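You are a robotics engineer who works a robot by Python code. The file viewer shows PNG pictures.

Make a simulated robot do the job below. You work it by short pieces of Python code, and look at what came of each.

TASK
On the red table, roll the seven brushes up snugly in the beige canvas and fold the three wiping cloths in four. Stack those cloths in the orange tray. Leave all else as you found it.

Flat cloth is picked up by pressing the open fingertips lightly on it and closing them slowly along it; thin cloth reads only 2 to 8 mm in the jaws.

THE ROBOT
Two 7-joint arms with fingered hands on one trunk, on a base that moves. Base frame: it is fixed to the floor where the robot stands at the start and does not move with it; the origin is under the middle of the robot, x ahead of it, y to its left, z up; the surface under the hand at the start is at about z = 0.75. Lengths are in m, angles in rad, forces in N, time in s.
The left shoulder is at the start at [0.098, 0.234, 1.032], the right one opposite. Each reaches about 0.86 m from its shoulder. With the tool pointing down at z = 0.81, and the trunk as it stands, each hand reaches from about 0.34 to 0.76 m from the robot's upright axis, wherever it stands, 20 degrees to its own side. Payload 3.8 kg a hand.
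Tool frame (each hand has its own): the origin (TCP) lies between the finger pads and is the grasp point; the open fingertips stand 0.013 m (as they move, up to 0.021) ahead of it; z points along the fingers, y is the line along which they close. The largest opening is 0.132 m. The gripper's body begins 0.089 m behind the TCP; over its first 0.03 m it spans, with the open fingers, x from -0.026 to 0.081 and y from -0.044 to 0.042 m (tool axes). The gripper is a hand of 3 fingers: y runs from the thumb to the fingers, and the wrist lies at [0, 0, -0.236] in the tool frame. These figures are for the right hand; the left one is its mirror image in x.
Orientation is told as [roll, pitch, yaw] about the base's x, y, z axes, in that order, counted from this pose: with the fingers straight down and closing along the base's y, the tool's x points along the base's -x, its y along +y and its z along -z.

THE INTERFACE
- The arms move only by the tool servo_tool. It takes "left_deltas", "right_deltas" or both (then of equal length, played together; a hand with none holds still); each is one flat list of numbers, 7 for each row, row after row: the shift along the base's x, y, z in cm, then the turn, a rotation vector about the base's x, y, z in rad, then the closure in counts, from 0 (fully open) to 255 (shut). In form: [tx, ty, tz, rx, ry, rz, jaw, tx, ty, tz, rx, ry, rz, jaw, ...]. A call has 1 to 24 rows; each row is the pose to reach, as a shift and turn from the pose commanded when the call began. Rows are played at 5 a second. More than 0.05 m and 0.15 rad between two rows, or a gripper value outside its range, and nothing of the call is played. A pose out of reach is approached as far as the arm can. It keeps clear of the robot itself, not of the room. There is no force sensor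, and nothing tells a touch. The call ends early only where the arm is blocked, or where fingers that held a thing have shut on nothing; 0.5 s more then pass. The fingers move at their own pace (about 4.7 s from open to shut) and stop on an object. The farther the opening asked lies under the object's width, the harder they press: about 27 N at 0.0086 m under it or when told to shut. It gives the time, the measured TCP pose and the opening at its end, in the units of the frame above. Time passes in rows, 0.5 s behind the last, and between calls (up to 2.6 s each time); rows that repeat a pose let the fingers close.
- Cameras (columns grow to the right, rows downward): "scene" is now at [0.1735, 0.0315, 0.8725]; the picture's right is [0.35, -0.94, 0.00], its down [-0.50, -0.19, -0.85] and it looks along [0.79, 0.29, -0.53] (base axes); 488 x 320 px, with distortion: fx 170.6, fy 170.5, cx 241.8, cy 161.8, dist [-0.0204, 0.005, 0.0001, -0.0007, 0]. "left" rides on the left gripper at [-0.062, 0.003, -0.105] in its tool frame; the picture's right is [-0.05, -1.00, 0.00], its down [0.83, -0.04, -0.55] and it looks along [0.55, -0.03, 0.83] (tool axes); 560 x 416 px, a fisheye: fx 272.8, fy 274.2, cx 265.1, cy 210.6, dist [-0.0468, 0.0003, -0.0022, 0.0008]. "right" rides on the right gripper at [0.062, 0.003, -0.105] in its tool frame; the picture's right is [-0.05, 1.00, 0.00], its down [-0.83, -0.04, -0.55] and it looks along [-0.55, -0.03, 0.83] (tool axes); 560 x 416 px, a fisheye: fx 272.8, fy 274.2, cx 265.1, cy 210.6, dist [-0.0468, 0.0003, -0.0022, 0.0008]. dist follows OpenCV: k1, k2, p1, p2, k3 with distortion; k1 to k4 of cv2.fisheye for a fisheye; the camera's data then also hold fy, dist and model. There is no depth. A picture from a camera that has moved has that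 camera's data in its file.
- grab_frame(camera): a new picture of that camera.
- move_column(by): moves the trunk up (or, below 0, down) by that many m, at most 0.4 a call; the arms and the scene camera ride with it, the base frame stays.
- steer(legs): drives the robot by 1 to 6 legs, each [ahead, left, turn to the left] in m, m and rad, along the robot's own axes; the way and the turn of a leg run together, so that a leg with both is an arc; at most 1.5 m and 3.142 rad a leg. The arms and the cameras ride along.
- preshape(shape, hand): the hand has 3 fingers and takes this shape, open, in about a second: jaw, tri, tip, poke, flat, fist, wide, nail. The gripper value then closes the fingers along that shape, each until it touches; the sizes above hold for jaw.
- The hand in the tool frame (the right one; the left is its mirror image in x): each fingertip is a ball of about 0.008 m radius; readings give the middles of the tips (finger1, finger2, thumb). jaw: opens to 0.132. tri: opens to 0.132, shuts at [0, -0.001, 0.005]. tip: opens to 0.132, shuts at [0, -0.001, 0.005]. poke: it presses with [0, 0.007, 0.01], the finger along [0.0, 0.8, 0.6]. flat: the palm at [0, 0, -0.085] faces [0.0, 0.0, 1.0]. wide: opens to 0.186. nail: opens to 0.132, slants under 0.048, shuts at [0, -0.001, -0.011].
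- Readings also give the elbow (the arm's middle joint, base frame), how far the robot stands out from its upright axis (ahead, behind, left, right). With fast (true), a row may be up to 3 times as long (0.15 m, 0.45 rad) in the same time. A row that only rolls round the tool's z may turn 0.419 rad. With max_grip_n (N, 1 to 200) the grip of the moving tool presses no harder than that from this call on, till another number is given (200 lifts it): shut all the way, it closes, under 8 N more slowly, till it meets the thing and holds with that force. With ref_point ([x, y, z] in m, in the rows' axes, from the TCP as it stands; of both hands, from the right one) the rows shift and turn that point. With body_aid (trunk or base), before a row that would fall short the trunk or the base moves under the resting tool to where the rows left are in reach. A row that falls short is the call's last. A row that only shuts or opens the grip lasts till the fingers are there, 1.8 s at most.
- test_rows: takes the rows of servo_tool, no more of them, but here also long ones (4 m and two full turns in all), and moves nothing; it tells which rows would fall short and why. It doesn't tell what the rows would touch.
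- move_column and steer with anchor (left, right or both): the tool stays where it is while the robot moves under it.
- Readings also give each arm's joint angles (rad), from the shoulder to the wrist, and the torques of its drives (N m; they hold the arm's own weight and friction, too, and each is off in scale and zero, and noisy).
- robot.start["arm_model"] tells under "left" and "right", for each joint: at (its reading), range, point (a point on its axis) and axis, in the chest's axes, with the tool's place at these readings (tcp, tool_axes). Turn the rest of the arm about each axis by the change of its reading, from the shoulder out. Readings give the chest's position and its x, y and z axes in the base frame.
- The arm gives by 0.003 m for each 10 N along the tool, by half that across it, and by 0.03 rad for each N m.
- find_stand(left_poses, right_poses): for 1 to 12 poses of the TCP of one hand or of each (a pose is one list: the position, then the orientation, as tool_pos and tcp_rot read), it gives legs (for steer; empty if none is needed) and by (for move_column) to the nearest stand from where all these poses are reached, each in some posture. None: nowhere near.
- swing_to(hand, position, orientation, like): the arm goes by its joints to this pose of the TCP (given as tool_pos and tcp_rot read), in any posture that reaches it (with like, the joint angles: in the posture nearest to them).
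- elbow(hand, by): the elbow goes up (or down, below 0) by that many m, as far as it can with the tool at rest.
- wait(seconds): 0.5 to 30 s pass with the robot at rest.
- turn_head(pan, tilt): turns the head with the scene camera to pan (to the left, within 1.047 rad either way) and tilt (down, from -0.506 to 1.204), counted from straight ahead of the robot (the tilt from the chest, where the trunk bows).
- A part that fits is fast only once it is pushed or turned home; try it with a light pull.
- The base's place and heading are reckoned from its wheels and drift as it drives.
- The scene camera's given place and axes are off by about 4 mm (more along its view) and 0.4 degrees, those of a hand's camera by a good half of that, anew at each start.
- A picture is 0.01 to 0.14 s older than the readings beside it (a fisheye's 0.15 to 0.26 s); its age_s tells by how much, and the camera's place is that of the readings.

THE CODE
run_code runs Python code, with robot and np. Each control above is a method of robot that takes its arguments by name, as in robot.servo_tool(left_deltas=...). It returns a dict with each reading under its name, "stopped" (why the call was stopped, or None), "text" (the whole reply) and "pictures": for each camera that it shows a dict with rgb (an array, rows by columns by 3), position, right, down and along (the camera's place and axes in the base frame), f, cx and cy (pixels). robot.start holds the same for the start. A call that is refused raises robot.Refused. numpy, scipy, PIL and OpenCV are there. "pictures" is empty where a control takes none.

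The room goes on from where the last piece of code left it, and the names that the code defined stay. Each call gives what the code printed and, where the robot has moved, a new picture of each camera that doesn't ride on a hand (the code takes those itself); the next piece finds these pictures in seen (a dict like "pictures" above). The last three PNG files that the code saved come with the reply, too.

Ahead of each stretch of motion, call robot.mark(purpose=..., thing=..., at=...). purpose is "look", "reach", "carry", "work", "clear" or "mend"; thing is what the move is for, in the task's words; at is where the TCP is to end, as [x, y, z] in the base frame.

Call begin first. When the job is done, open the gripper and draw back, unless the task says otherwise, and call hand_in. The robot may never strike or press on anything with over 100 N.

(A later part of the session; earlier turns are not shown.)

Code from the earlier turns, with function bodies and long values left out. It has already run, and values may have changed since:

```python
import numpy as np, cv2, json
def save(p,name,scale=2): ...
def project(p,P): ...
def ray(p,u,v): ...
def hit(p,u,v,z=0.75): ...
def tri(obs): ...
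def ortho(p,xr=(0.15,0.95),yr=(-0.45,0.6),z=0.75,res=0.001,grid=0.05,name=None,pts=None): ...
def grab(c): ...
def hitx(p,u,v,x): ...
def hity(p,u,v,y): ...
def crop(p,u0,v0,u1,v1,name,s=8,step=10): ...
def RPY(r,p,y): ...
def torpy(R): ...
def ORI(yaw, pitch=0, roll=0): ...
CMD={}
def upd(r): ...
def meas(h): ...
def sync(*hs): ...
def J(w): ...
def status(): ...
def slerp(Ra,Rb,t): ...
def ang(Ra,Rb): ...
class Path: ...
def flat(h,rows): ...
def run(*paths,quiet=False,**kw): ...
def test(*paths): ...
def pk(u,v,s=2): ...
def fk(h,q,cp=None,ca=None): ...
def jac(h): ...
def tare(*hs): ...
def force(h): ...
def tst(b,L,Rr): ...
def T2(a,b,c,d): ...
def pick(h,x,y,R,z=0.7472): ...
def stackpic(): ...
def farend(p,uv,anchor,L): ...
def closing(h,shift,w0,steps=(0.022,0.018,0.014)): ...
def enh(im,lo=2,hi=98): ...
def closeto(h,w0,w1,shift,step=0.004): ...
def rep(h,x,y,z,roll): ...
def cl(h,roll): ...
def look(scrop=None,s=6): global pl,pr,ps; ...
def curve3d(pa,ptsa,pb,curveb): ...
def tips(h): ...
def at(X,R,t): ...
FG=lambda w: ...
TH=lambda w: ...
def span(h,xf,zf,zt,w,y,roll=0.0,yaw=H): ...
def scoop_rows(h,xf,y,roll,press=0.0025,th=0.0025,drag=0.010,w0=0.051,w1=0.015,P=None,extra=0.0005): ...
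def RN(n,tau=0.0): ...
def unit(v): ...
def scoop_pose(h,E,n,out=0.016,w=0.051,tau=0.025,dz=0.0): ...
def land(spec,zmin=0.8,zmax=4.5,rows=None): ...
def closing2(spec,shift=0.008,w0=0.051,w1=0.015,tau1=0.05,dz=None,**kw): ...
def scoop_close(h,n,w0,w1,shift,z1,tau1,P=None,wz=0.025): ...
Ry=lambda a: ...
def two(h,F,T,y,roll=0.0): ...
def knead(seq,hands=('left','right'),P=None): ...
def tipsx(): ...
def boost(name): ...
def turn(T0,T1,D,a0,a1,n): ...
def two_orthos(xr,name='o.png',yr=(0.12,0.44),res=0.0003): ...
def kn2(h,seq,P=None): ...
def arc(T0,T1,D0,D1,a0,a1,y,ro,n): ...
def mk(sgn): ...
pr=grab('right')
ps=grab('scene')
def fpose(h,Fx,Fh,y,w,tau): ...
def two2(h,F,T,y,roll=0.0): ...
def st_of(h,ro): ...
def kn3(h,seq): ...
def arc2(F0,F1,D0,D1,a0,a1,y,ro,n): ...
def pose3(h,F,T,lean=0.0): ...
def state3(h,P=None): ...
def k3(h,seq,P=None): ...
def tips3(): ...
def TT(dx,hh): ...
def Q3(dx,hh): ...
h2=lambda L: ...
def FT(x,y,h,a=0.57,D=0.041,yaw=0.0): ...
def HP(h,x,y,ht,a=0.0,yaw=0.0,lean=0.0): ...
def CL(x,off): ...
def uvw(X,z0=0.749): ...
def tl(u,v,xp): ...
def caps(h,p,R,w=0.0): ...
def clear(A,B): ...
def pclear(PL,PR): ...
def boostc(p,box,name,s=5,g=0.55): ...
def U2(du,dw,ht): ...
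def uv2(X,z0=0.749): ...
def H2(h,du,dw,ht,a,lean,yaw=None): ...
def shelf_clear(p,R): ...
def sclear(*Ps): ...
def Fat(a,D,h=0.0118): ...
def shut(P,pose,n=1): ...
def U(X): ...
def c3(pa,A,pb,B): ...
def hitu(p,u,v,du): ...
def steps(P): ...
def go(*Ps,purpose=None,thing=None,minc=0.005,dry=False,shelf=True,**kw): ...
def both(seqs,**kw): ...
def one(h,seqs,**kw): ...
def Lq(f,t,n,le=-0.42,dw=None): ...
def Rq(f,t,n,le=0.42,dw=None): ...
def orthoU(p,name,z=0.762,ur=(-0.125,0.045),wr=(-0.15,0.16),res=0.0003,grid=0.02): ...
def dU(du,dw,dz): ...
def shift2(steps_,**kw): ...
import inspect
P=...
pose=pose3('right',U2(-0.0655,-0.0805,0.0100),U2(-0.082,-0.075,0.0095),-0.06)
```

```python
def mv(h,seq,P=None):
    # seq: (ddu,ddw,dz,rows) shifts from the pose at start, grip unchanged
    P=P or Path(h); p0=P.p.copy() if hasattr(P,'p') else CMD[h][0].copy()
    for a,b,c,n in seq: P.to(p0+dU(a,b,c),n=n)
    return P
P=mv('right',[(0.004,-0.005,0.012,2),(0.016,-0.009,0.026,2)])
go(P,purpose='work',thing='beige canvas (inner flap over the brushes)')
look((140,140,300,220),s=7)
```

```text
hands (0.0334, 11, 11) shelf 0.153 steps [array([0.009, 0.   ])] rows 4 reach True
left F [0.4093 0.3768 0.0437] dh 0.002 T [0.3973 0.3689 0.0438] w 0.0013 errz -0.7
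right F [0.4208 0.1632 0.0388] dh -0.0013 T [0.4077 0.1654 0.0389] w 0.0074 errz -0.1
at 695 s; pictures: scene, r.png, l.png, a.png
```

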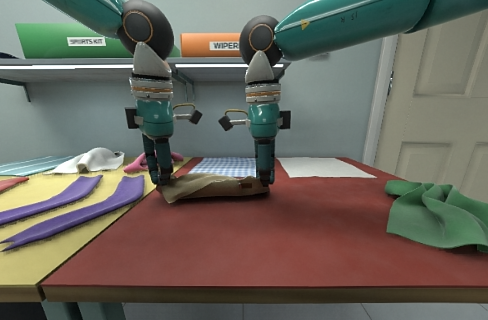

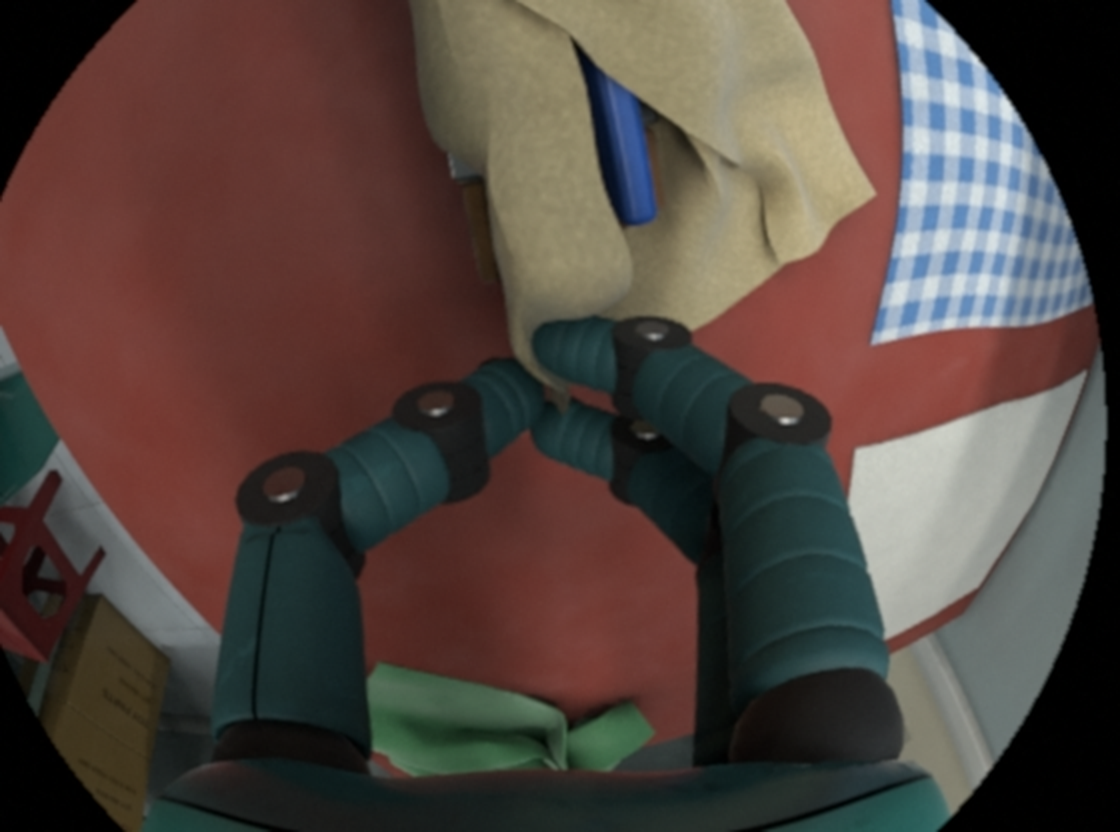

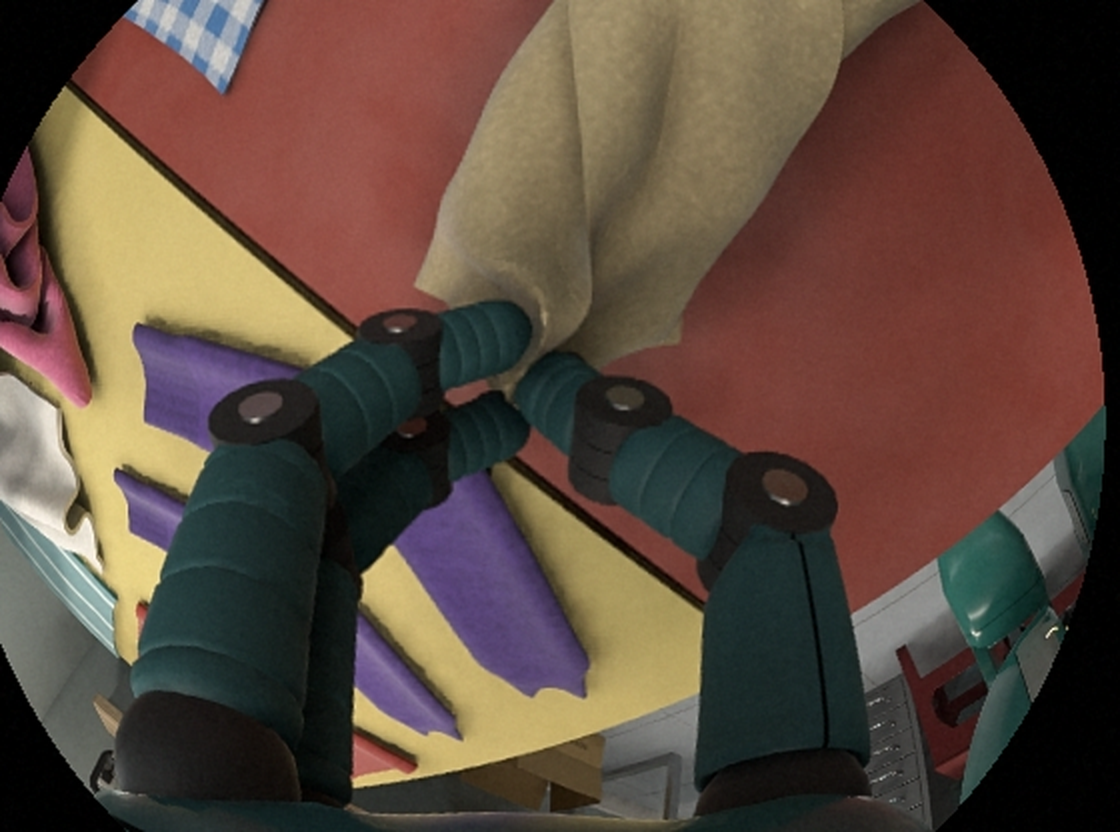

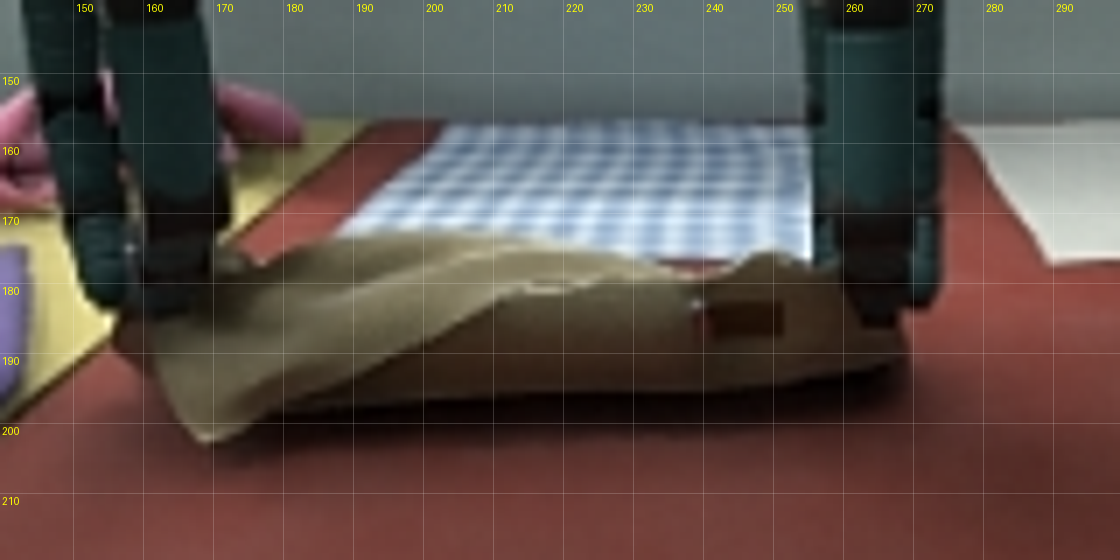

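```python
crop(pr,190,0,350,200,'a.png',s=6,step=20)
crop(ps,200,165,280,205,'b.png',s=14,step=10)
```

```text
at 695 s; pictures: a.png, b.png
```

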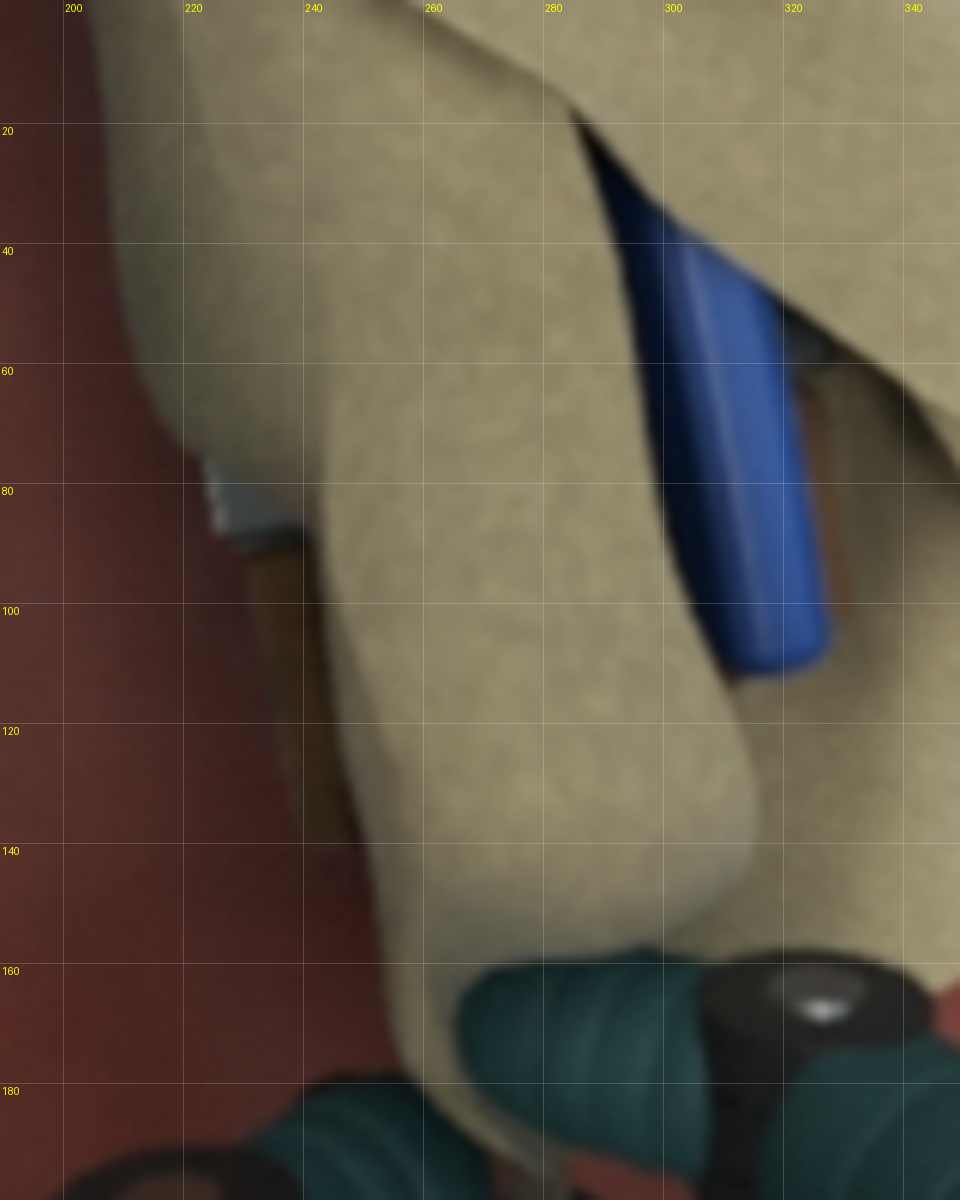

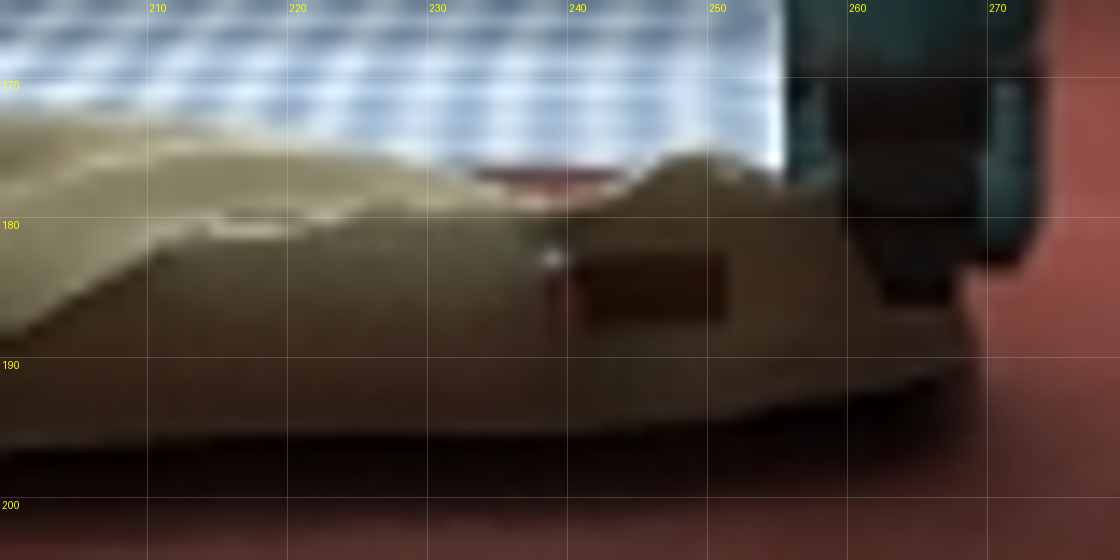

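```python
for nm,a,b in [('ferrule end top',(225,88),(239.5,183)),('bristle tip top',(240,140),(251,183)),('bristle tip low',(238,140),(251,187))]:
    r=tri([(pr,*a),(ps,*b)])
    print(nm,r, uv2(r[0] if isinstance(r,tuple) else r))
for nm,u,v,z in [('blue end',318,111,0.773),('blue up',300,40,0.773),('front brush end',331,103,0.758),('ridge',437,97,0.752),('edge',348,165,0.752),('lip',315,135,0.785),('lip2',285,20,0.78)]:
    print(nm,uv2(hit(pr,u,v,z)))
orthoU(pr,'a.png',z=0.77,ur=(-0.11,0.08),wr=(-0.13,0.06))
```

```text
ferrule end top (array([0.40763837, 0.21647955, 0.78527303]), [0.0033484252297068264, 0.003348425229706829]) [-0.0542 -0.033   0.0363]
bristle tip top (array([0.40854245, 0.19347713, 0.78561833]), [0.003465818222467771, 0.0034658182224677303]) [-0.0576 -0.0557  0.0366]
bristle tip low (array([0.40712031, 0.19217026, 0.77814814]), [0.0048455298467123134, 0.004845529846712333]) [-0.0593 -0.0567  0.0291]
blue end [-0.0206 -0.0648  0.024 ]
blue up [-0.0176 -0.0298  0.024 ]
front brush end [-0.0095 -0.0687  0.009 ]
ridge [ 0.0681 -0.0873  0.003 ]
edge [-0.0076 -0.1135  0.003 ]
lip [-0.0275 -0.0703  0.036 ]
lip2 [-0.0218 -0.0188  0.031 ]
at 695 s; pictures: a.png
```

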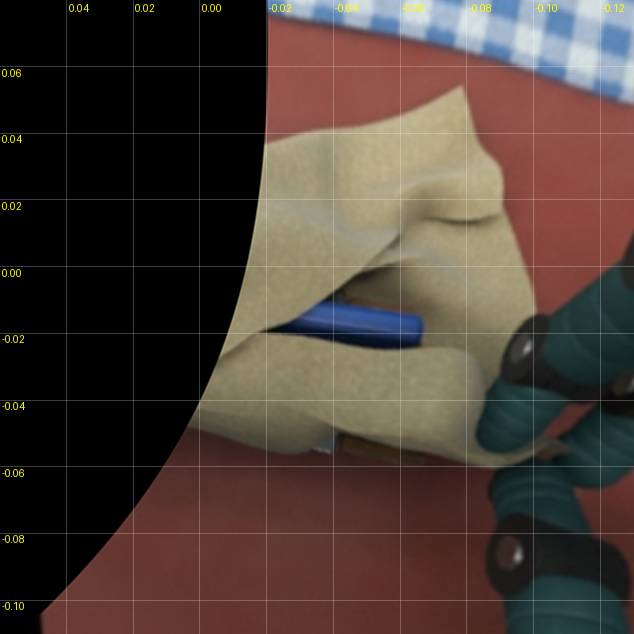

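```python
P=mv('right',[(0.016,-0.002,0.003,2),(0.030,-0.001,-0.002,2)])
go(P,purpose='work',thing='beige canvas (inner flap over the brushes)')
look((140,140,300,220),s=7)
```

```text
hands (0.0309, 11, 11) shelf 0.1238 steps [array([0.008, 0.   ])] rows 4 reach True
left F [0.4093 0.377  0.0436] dh 0.002 T [0.3973 0.369  0.0437] w 0.0013 errz -0.8
right F [0.4508 0.1678 0.0372] dh -0.0013 T [0.4377 0.17   0.0373] w 0.0074 errz 0.3
at 696 s; pictures: scene, r.png, l.png, a.png
```

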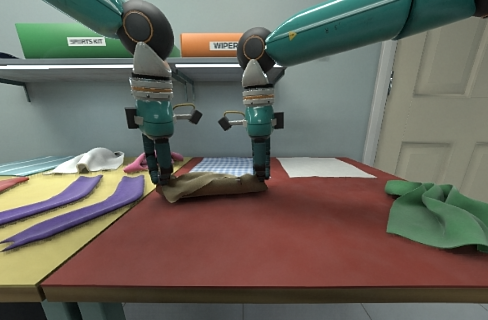

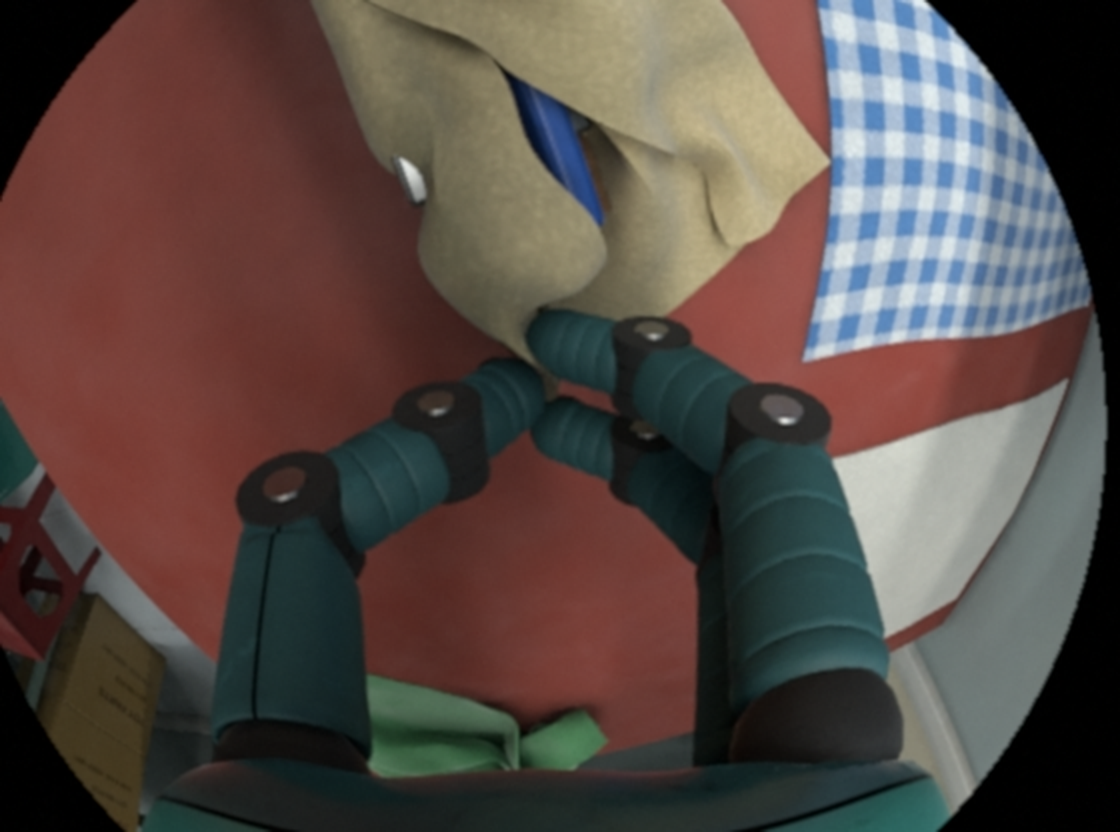

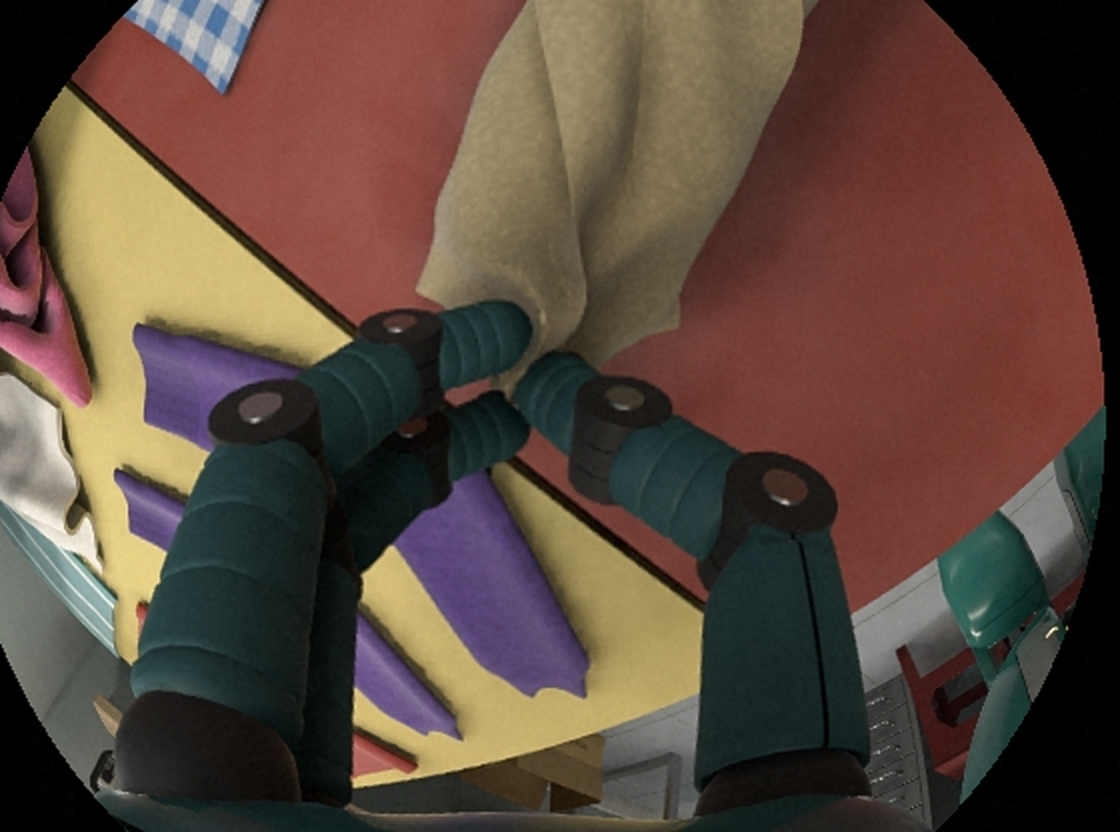

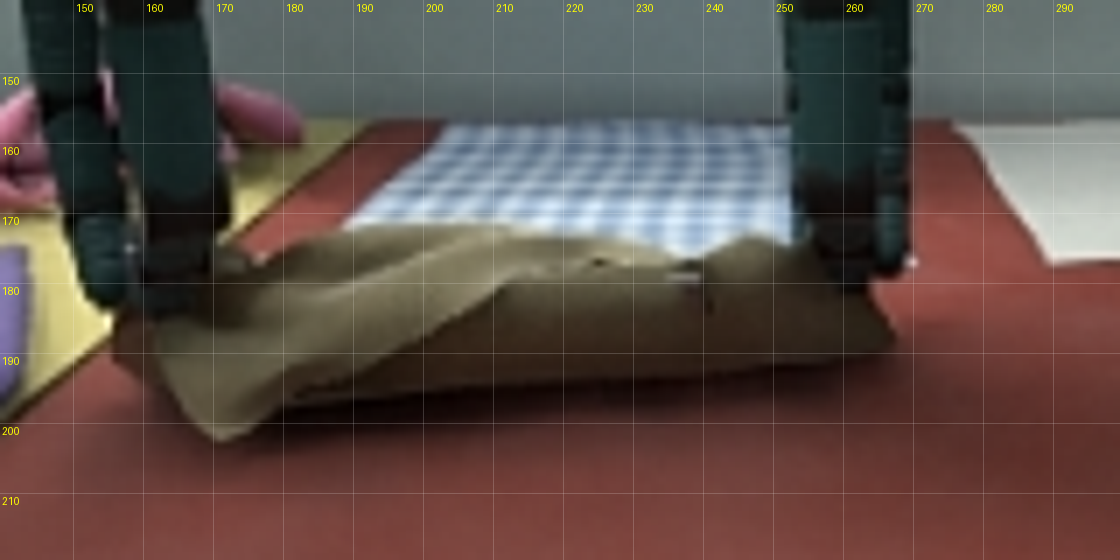

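```python
for nm,a,b in [('ferrule end top',(210,100),(239,179))]:
    r=tri([(pr,*a),(ps,*b)])
    print(nm,r, uv2(r[0]))
for nm,u,v,z in [('blue end',299,112,0.773),('blue up',270,50,0.773),('front brush end',304,104,0.758),('ridge',415,80,0.752),('edge',340,157,0.752),('lip',303,128,0.785),('lip2',249,33,0.78),('bluecloth corner',402,180,0.751)]:
    print(nm,uv2(hit(pr,u,v,z)), hit(pr,u,v,z).round(3))
orthoU(pr,'a.png',z=0.77,ur=(-0.09,0.10),wr=(-0.13,0.06))
crop(pr,150,0,430,220,'b.png',s=4,step=20)
```

```text
ferrule end top (array([0.43052096, 0.21810103, 0.78542896]), [0.003108609978719518, 0.0031086099787195854]) [-0.0314 -0.0357  0.0364]
blue end [ 0.0003 -0.0623  0.024 ] [0.467 0.198 0.773]
blue up [-0.0018 -0.0305  0.024 ] [0.459 0.229 0.773]
front brush end [ 0.006  -0.0646  0.009 ] [0.473 0.197 0.758]
ridge [ 0.0798 -0.0721  0.003 ] [0.547 0.203 0.752]
edge [ 0.0181 -0.1058  0.003 ] [0.492 0.159 0.752]
lip [-0.0018 -0.0653  0.036 ] [0.465 0.195 0.785]
lip2 [-0.0074 -0.02    0.031 ] [0.451 0.238 0.78 ]
bluecloth corner [ 0.0605 -0.142   0.002 ] [0.541 0.131 0.751]
at 696 s; pictures: a.png, b.png
```

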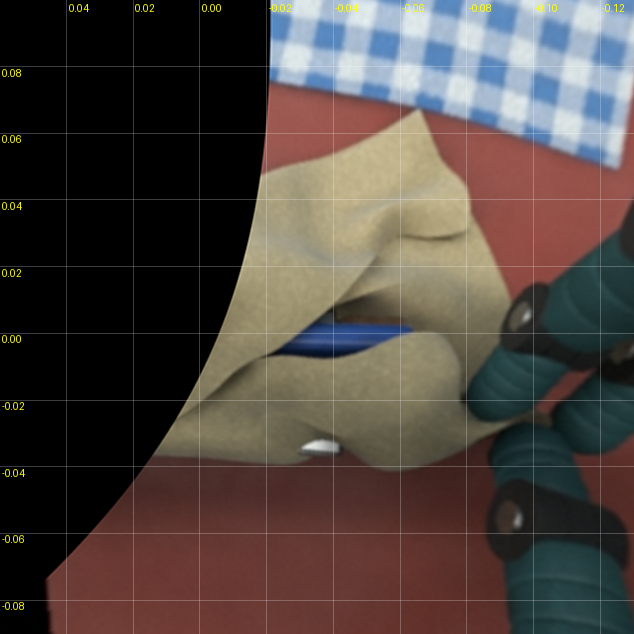

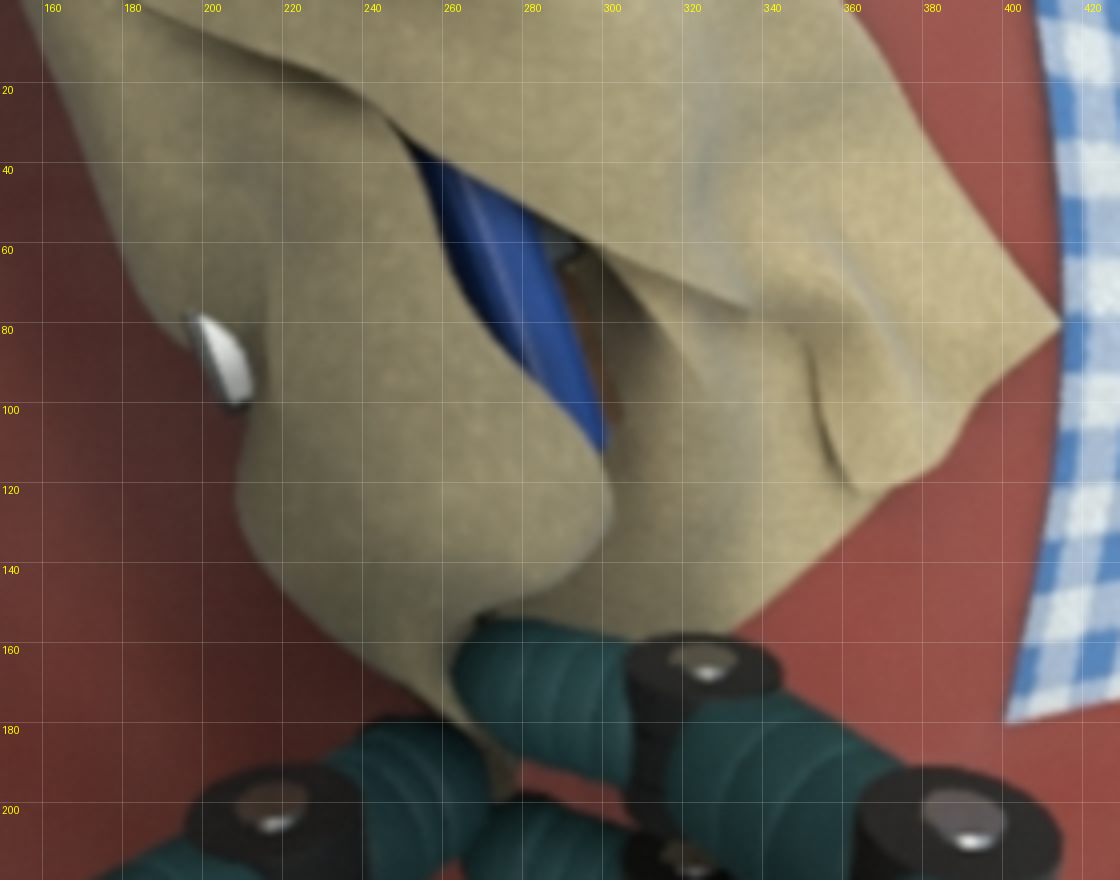

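```python
s=state3('right'); print(s, uv2(np.r_[s[0:2],0.76]), uv2(np.r_[s[3:5],0.76]))
P=Path('right')
P=k3('right',[(U2(-0.014,-0.091,0.030),U2(-0.031,-0.0855,0.030),-0.06,2),
              (U2(0.004,-0.098,0.027),U2(-0.033,-0.087,0.029),-0.06,4),
              (U2(0.006,-0.110,0.045),U2(-0.034,-0.101,0.047),-0.06,2),
              (U2(0.030,-0.112,0.058),U2(-0.012,-0.104,0.062),-0.06,2)])
go(P,purpose='clear',thing='beige canvas (inner flap)')
look((140,140,300,220),s=7)
```

```text
[ 0.4523805   0.16653276  0.0339808   0.43546877  0.16877562  0.0335192
 -0.06018742] [-0.0197 -0.0904  0.011 ] [-0.0358 -0.0851  0.011 ]
hands (0.0324, 11, 11) shelf 0.0427 steps [array([0.014, 0.042])] rows 10 reach True
left F [0.4092 0.3768 0.0437] dh 0.002 T [0.3972 0.3689 0.0437] w 0.0013 errz -0.7
right F [0.5046 0.1561 0.0588] dh -0.0013 T [0.4615 0.1558 0.0622] w 0.025 errz 0.3
at 699 s; pictures: scene, r.png, l.png, a.png
```

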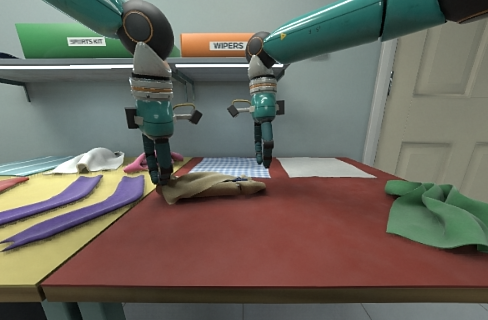

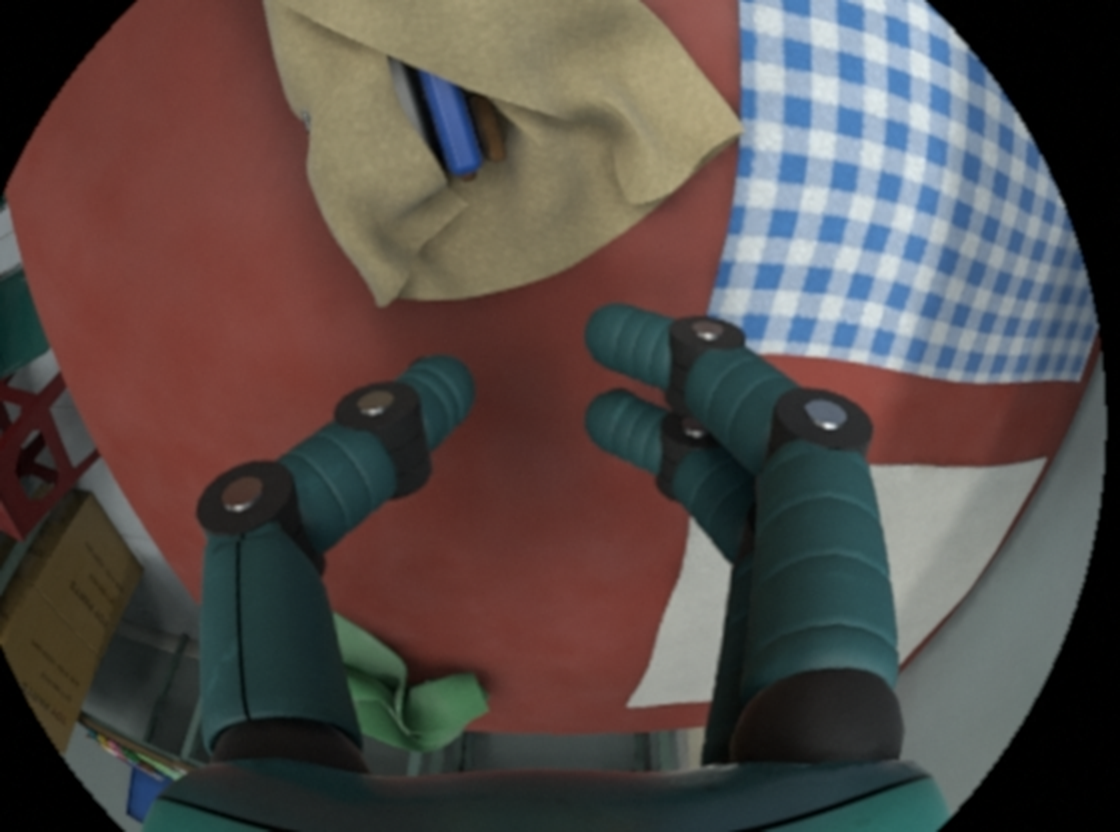

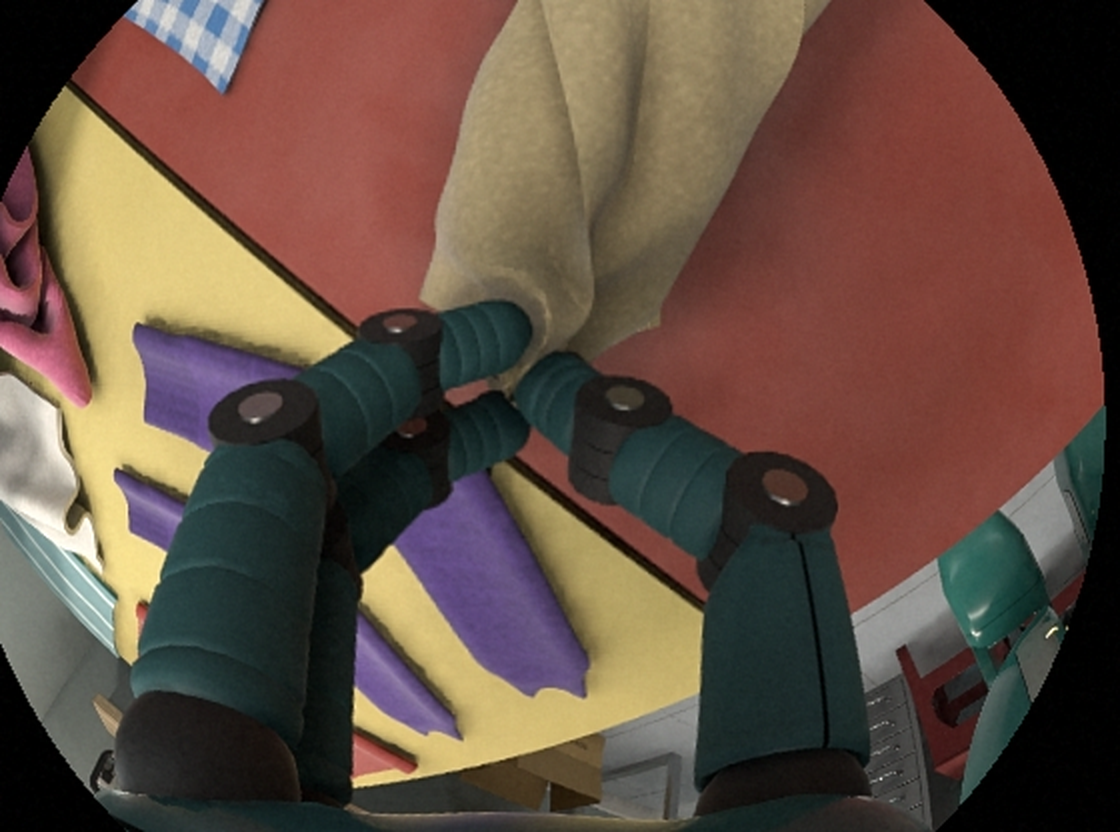

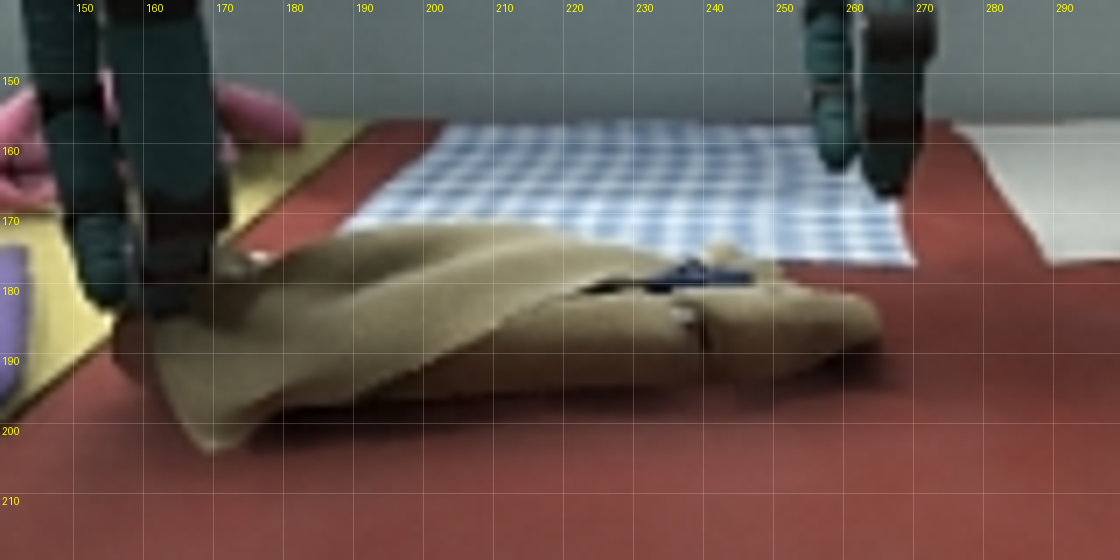

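```python
pr2=pr
crop(pr,120,0,390,170,'b.png',s=4,step=20)
orthoU(pr,'a.png',z=0.76,ur=(-0.09,0.10),wr=(-0.13,0.06))
for nm,a,b in [('ferrule end top',(153,62),(239,185)),('fold end',(191,153),(265.5,187))]:
    r=tri([(pr,*a),(ps,*b)])
    print(nm,r, uv2(r[0]))
for nm,u,v,z in [('blue end',233,86,0.773),('front brush end',248,79,0.758),('ridge',371,66,0.752),('inner corner',233,102,0.762),('lip',222,90,0.775),('lip2',195,30,0.775),('outer corner',317,102,0.76),('outer lip',305,70,0.765)]:
    print(nm,uv2(hit(pr,u,v,z)), hit(pr,u,v,z).round(3))
```

```text
ferrule end top (array([0.42258549, 0.21922703, 0.77433705]), [0.0017320133789299817, 0.0017320133789299678]) [-0.039  -0.0331  0.0253]
fold end (array([0.43436931, 0.15950242, 0.76650388]), [0.004125193157627037, 0.004125193157627143]) [-0.0387 -0.094   0.0175]
blue end [-0.0003 -0.0633  0.024 ] [0.466 0.197 0.773]
front brush end [ 0.0062 -0.0636  0.009 ] [0.473 0.198 0.758]
ridge [ 0.0809 -0.0683  0.003 ] [0.547 0.207 0.752]
inner corner [-0.0053 -0.0745  0.013 ] [0.463 0.185 0.762]
lip [-0.0062 -0.0636  0.026 ] [0.461 0.195 0.775]
lip2 [-0.0106 -0.0263  0.026 ] [0.449 0.231 0.775]
outer corner [ 0.0425 -0.0852  0.011 ] [0.512 0.183 0.76 ]
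outer lip [ 0.039 -0.064  0.016] [0.505 0.204 0.765]
at 699 s; pictures: b.png, a.png
```

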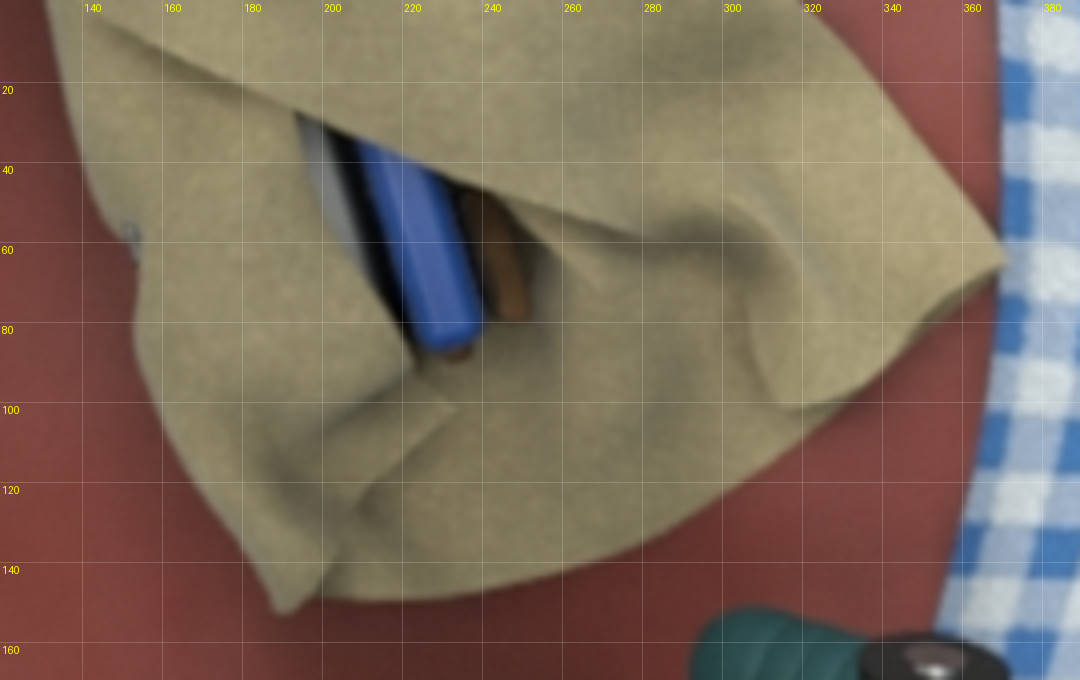

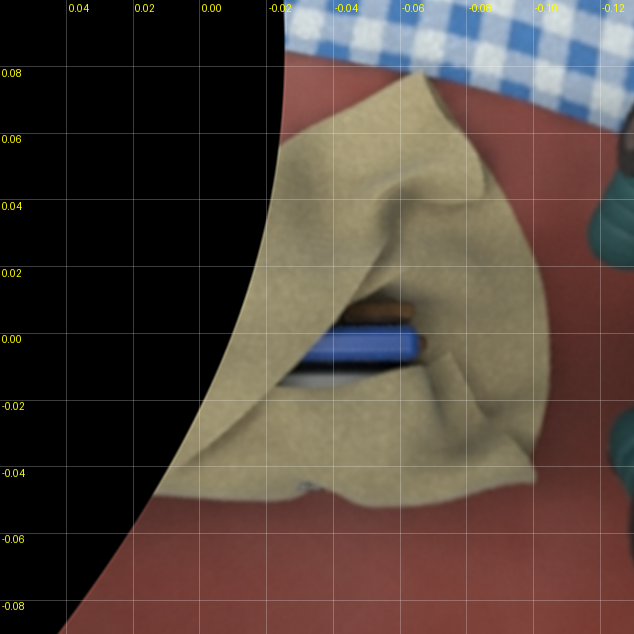

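```python
crop(ps,215,165,275,200,'a.png',s=18,step=5)
for nm,a in [('ridge',(371,66)),('corner',(317,102)),('lip mid',(306,75)),('pleat',(300,50)),('side',(350,80))]:
    out=[]
    for z in (0.752,0.757,0.762,0.767,0.772):
        X=hit(pr,*a,z); out.append(np.round(project(ps,X),1).ravel().tolist())
    print(nm,out)
g=boostc(pr) if False else None
im=pr['rgb'][20:130,240:385].astype(float); im=(im-im.mean((0,1)))*3+128
import cv2
from PIL import Image
Image.fromarray(cv2.resize(np.clip(im,0,255).astype(np.uint8),None,fx=8,fy=8,interpolation=cv2.INTER_CUBIC)).save('b.png')
```

```text
ridge [[244.5, 175.7, 1.0], [244.4, 174.2, 1.0], [244.2, 172.7, 1.0], [244.1, 171.2, 1.0], [243.9, 169.7, 1.0]]
corner [[254.5, 179.9, 1.0], [254.1, 178.2, 1.0], [253.7, 176.4, 1.0], [253.2, 174.7, 1.0], [252.8, 173.0, 1.0]]
lip mid [[248.1, 180.8, 1.0], [247.8, 179.0, 1.0], [247.5, 177.3, 1.0], [247.3, 175.5, 1.0], [247.0, 173.7, 1.0]]
pleat [[242.0, 181.2, 1.0], [241.9, 179.5, 1.0], [241.8, 177.7, 1.0], [241.7, 175.9, 1.0], [241.6, 174.1, 1.0]]
side [[248.4, 177.3, 1.0], [248.1, 175.7, 1.0], [247.9, 174.1, 1.0], [247.6, 172.5, 1.0], [247.3, 170.9, 1.0]]
at 699 s; pictures: a.png, b.png
```

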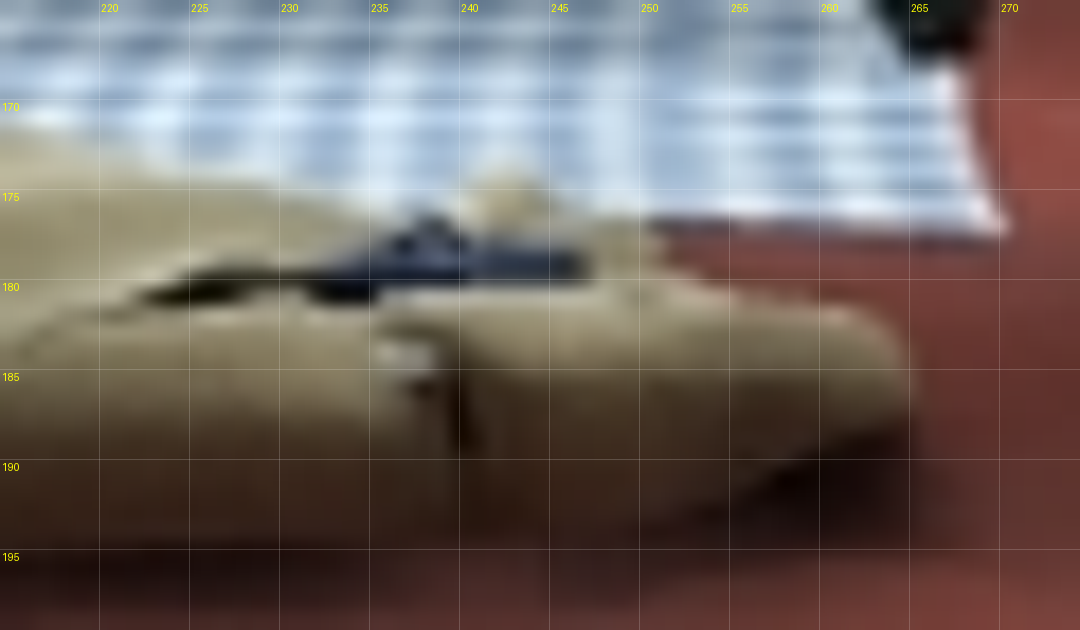

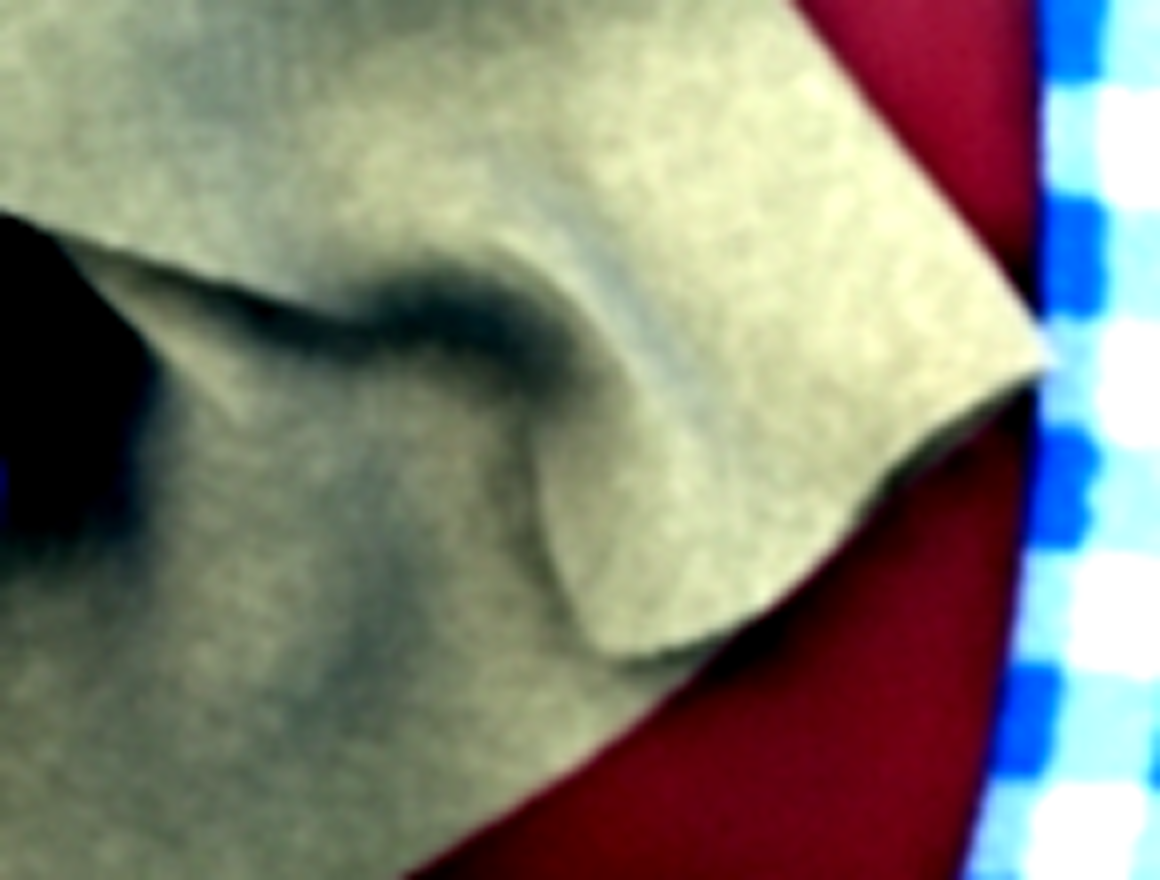

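```python
P=k3('right',[(U2(0.060,-0.075,0.034),U2(0.022,-0.080,0.036),0.0,3),
              (U2(0.0625,-0.063,0.0115),U2(0.025,-0.074,0.0112),0.03,3)])
go(P,purpose='reach',thing='beige canvas (outer flap, right corner)')
look((200,150,300,210),s=10)
```

```text
hands (0.0431, 11, 11) shelf 0.0311 steps [array([0.017, 0.116])] rows 6 reach True
left F [0.4093 0.377  0.0437] dh 0.002 T [0.3973 0.369  0.0437] w 0.0013 errz -0.7
right F [0.526  0.2098 0.0116] dh -0.0009 T [0.4919 0.1922 0.0113] w 0.0205 errz 0.2
at 700 s; pictures: scene, r.png, l.png, a.png
```

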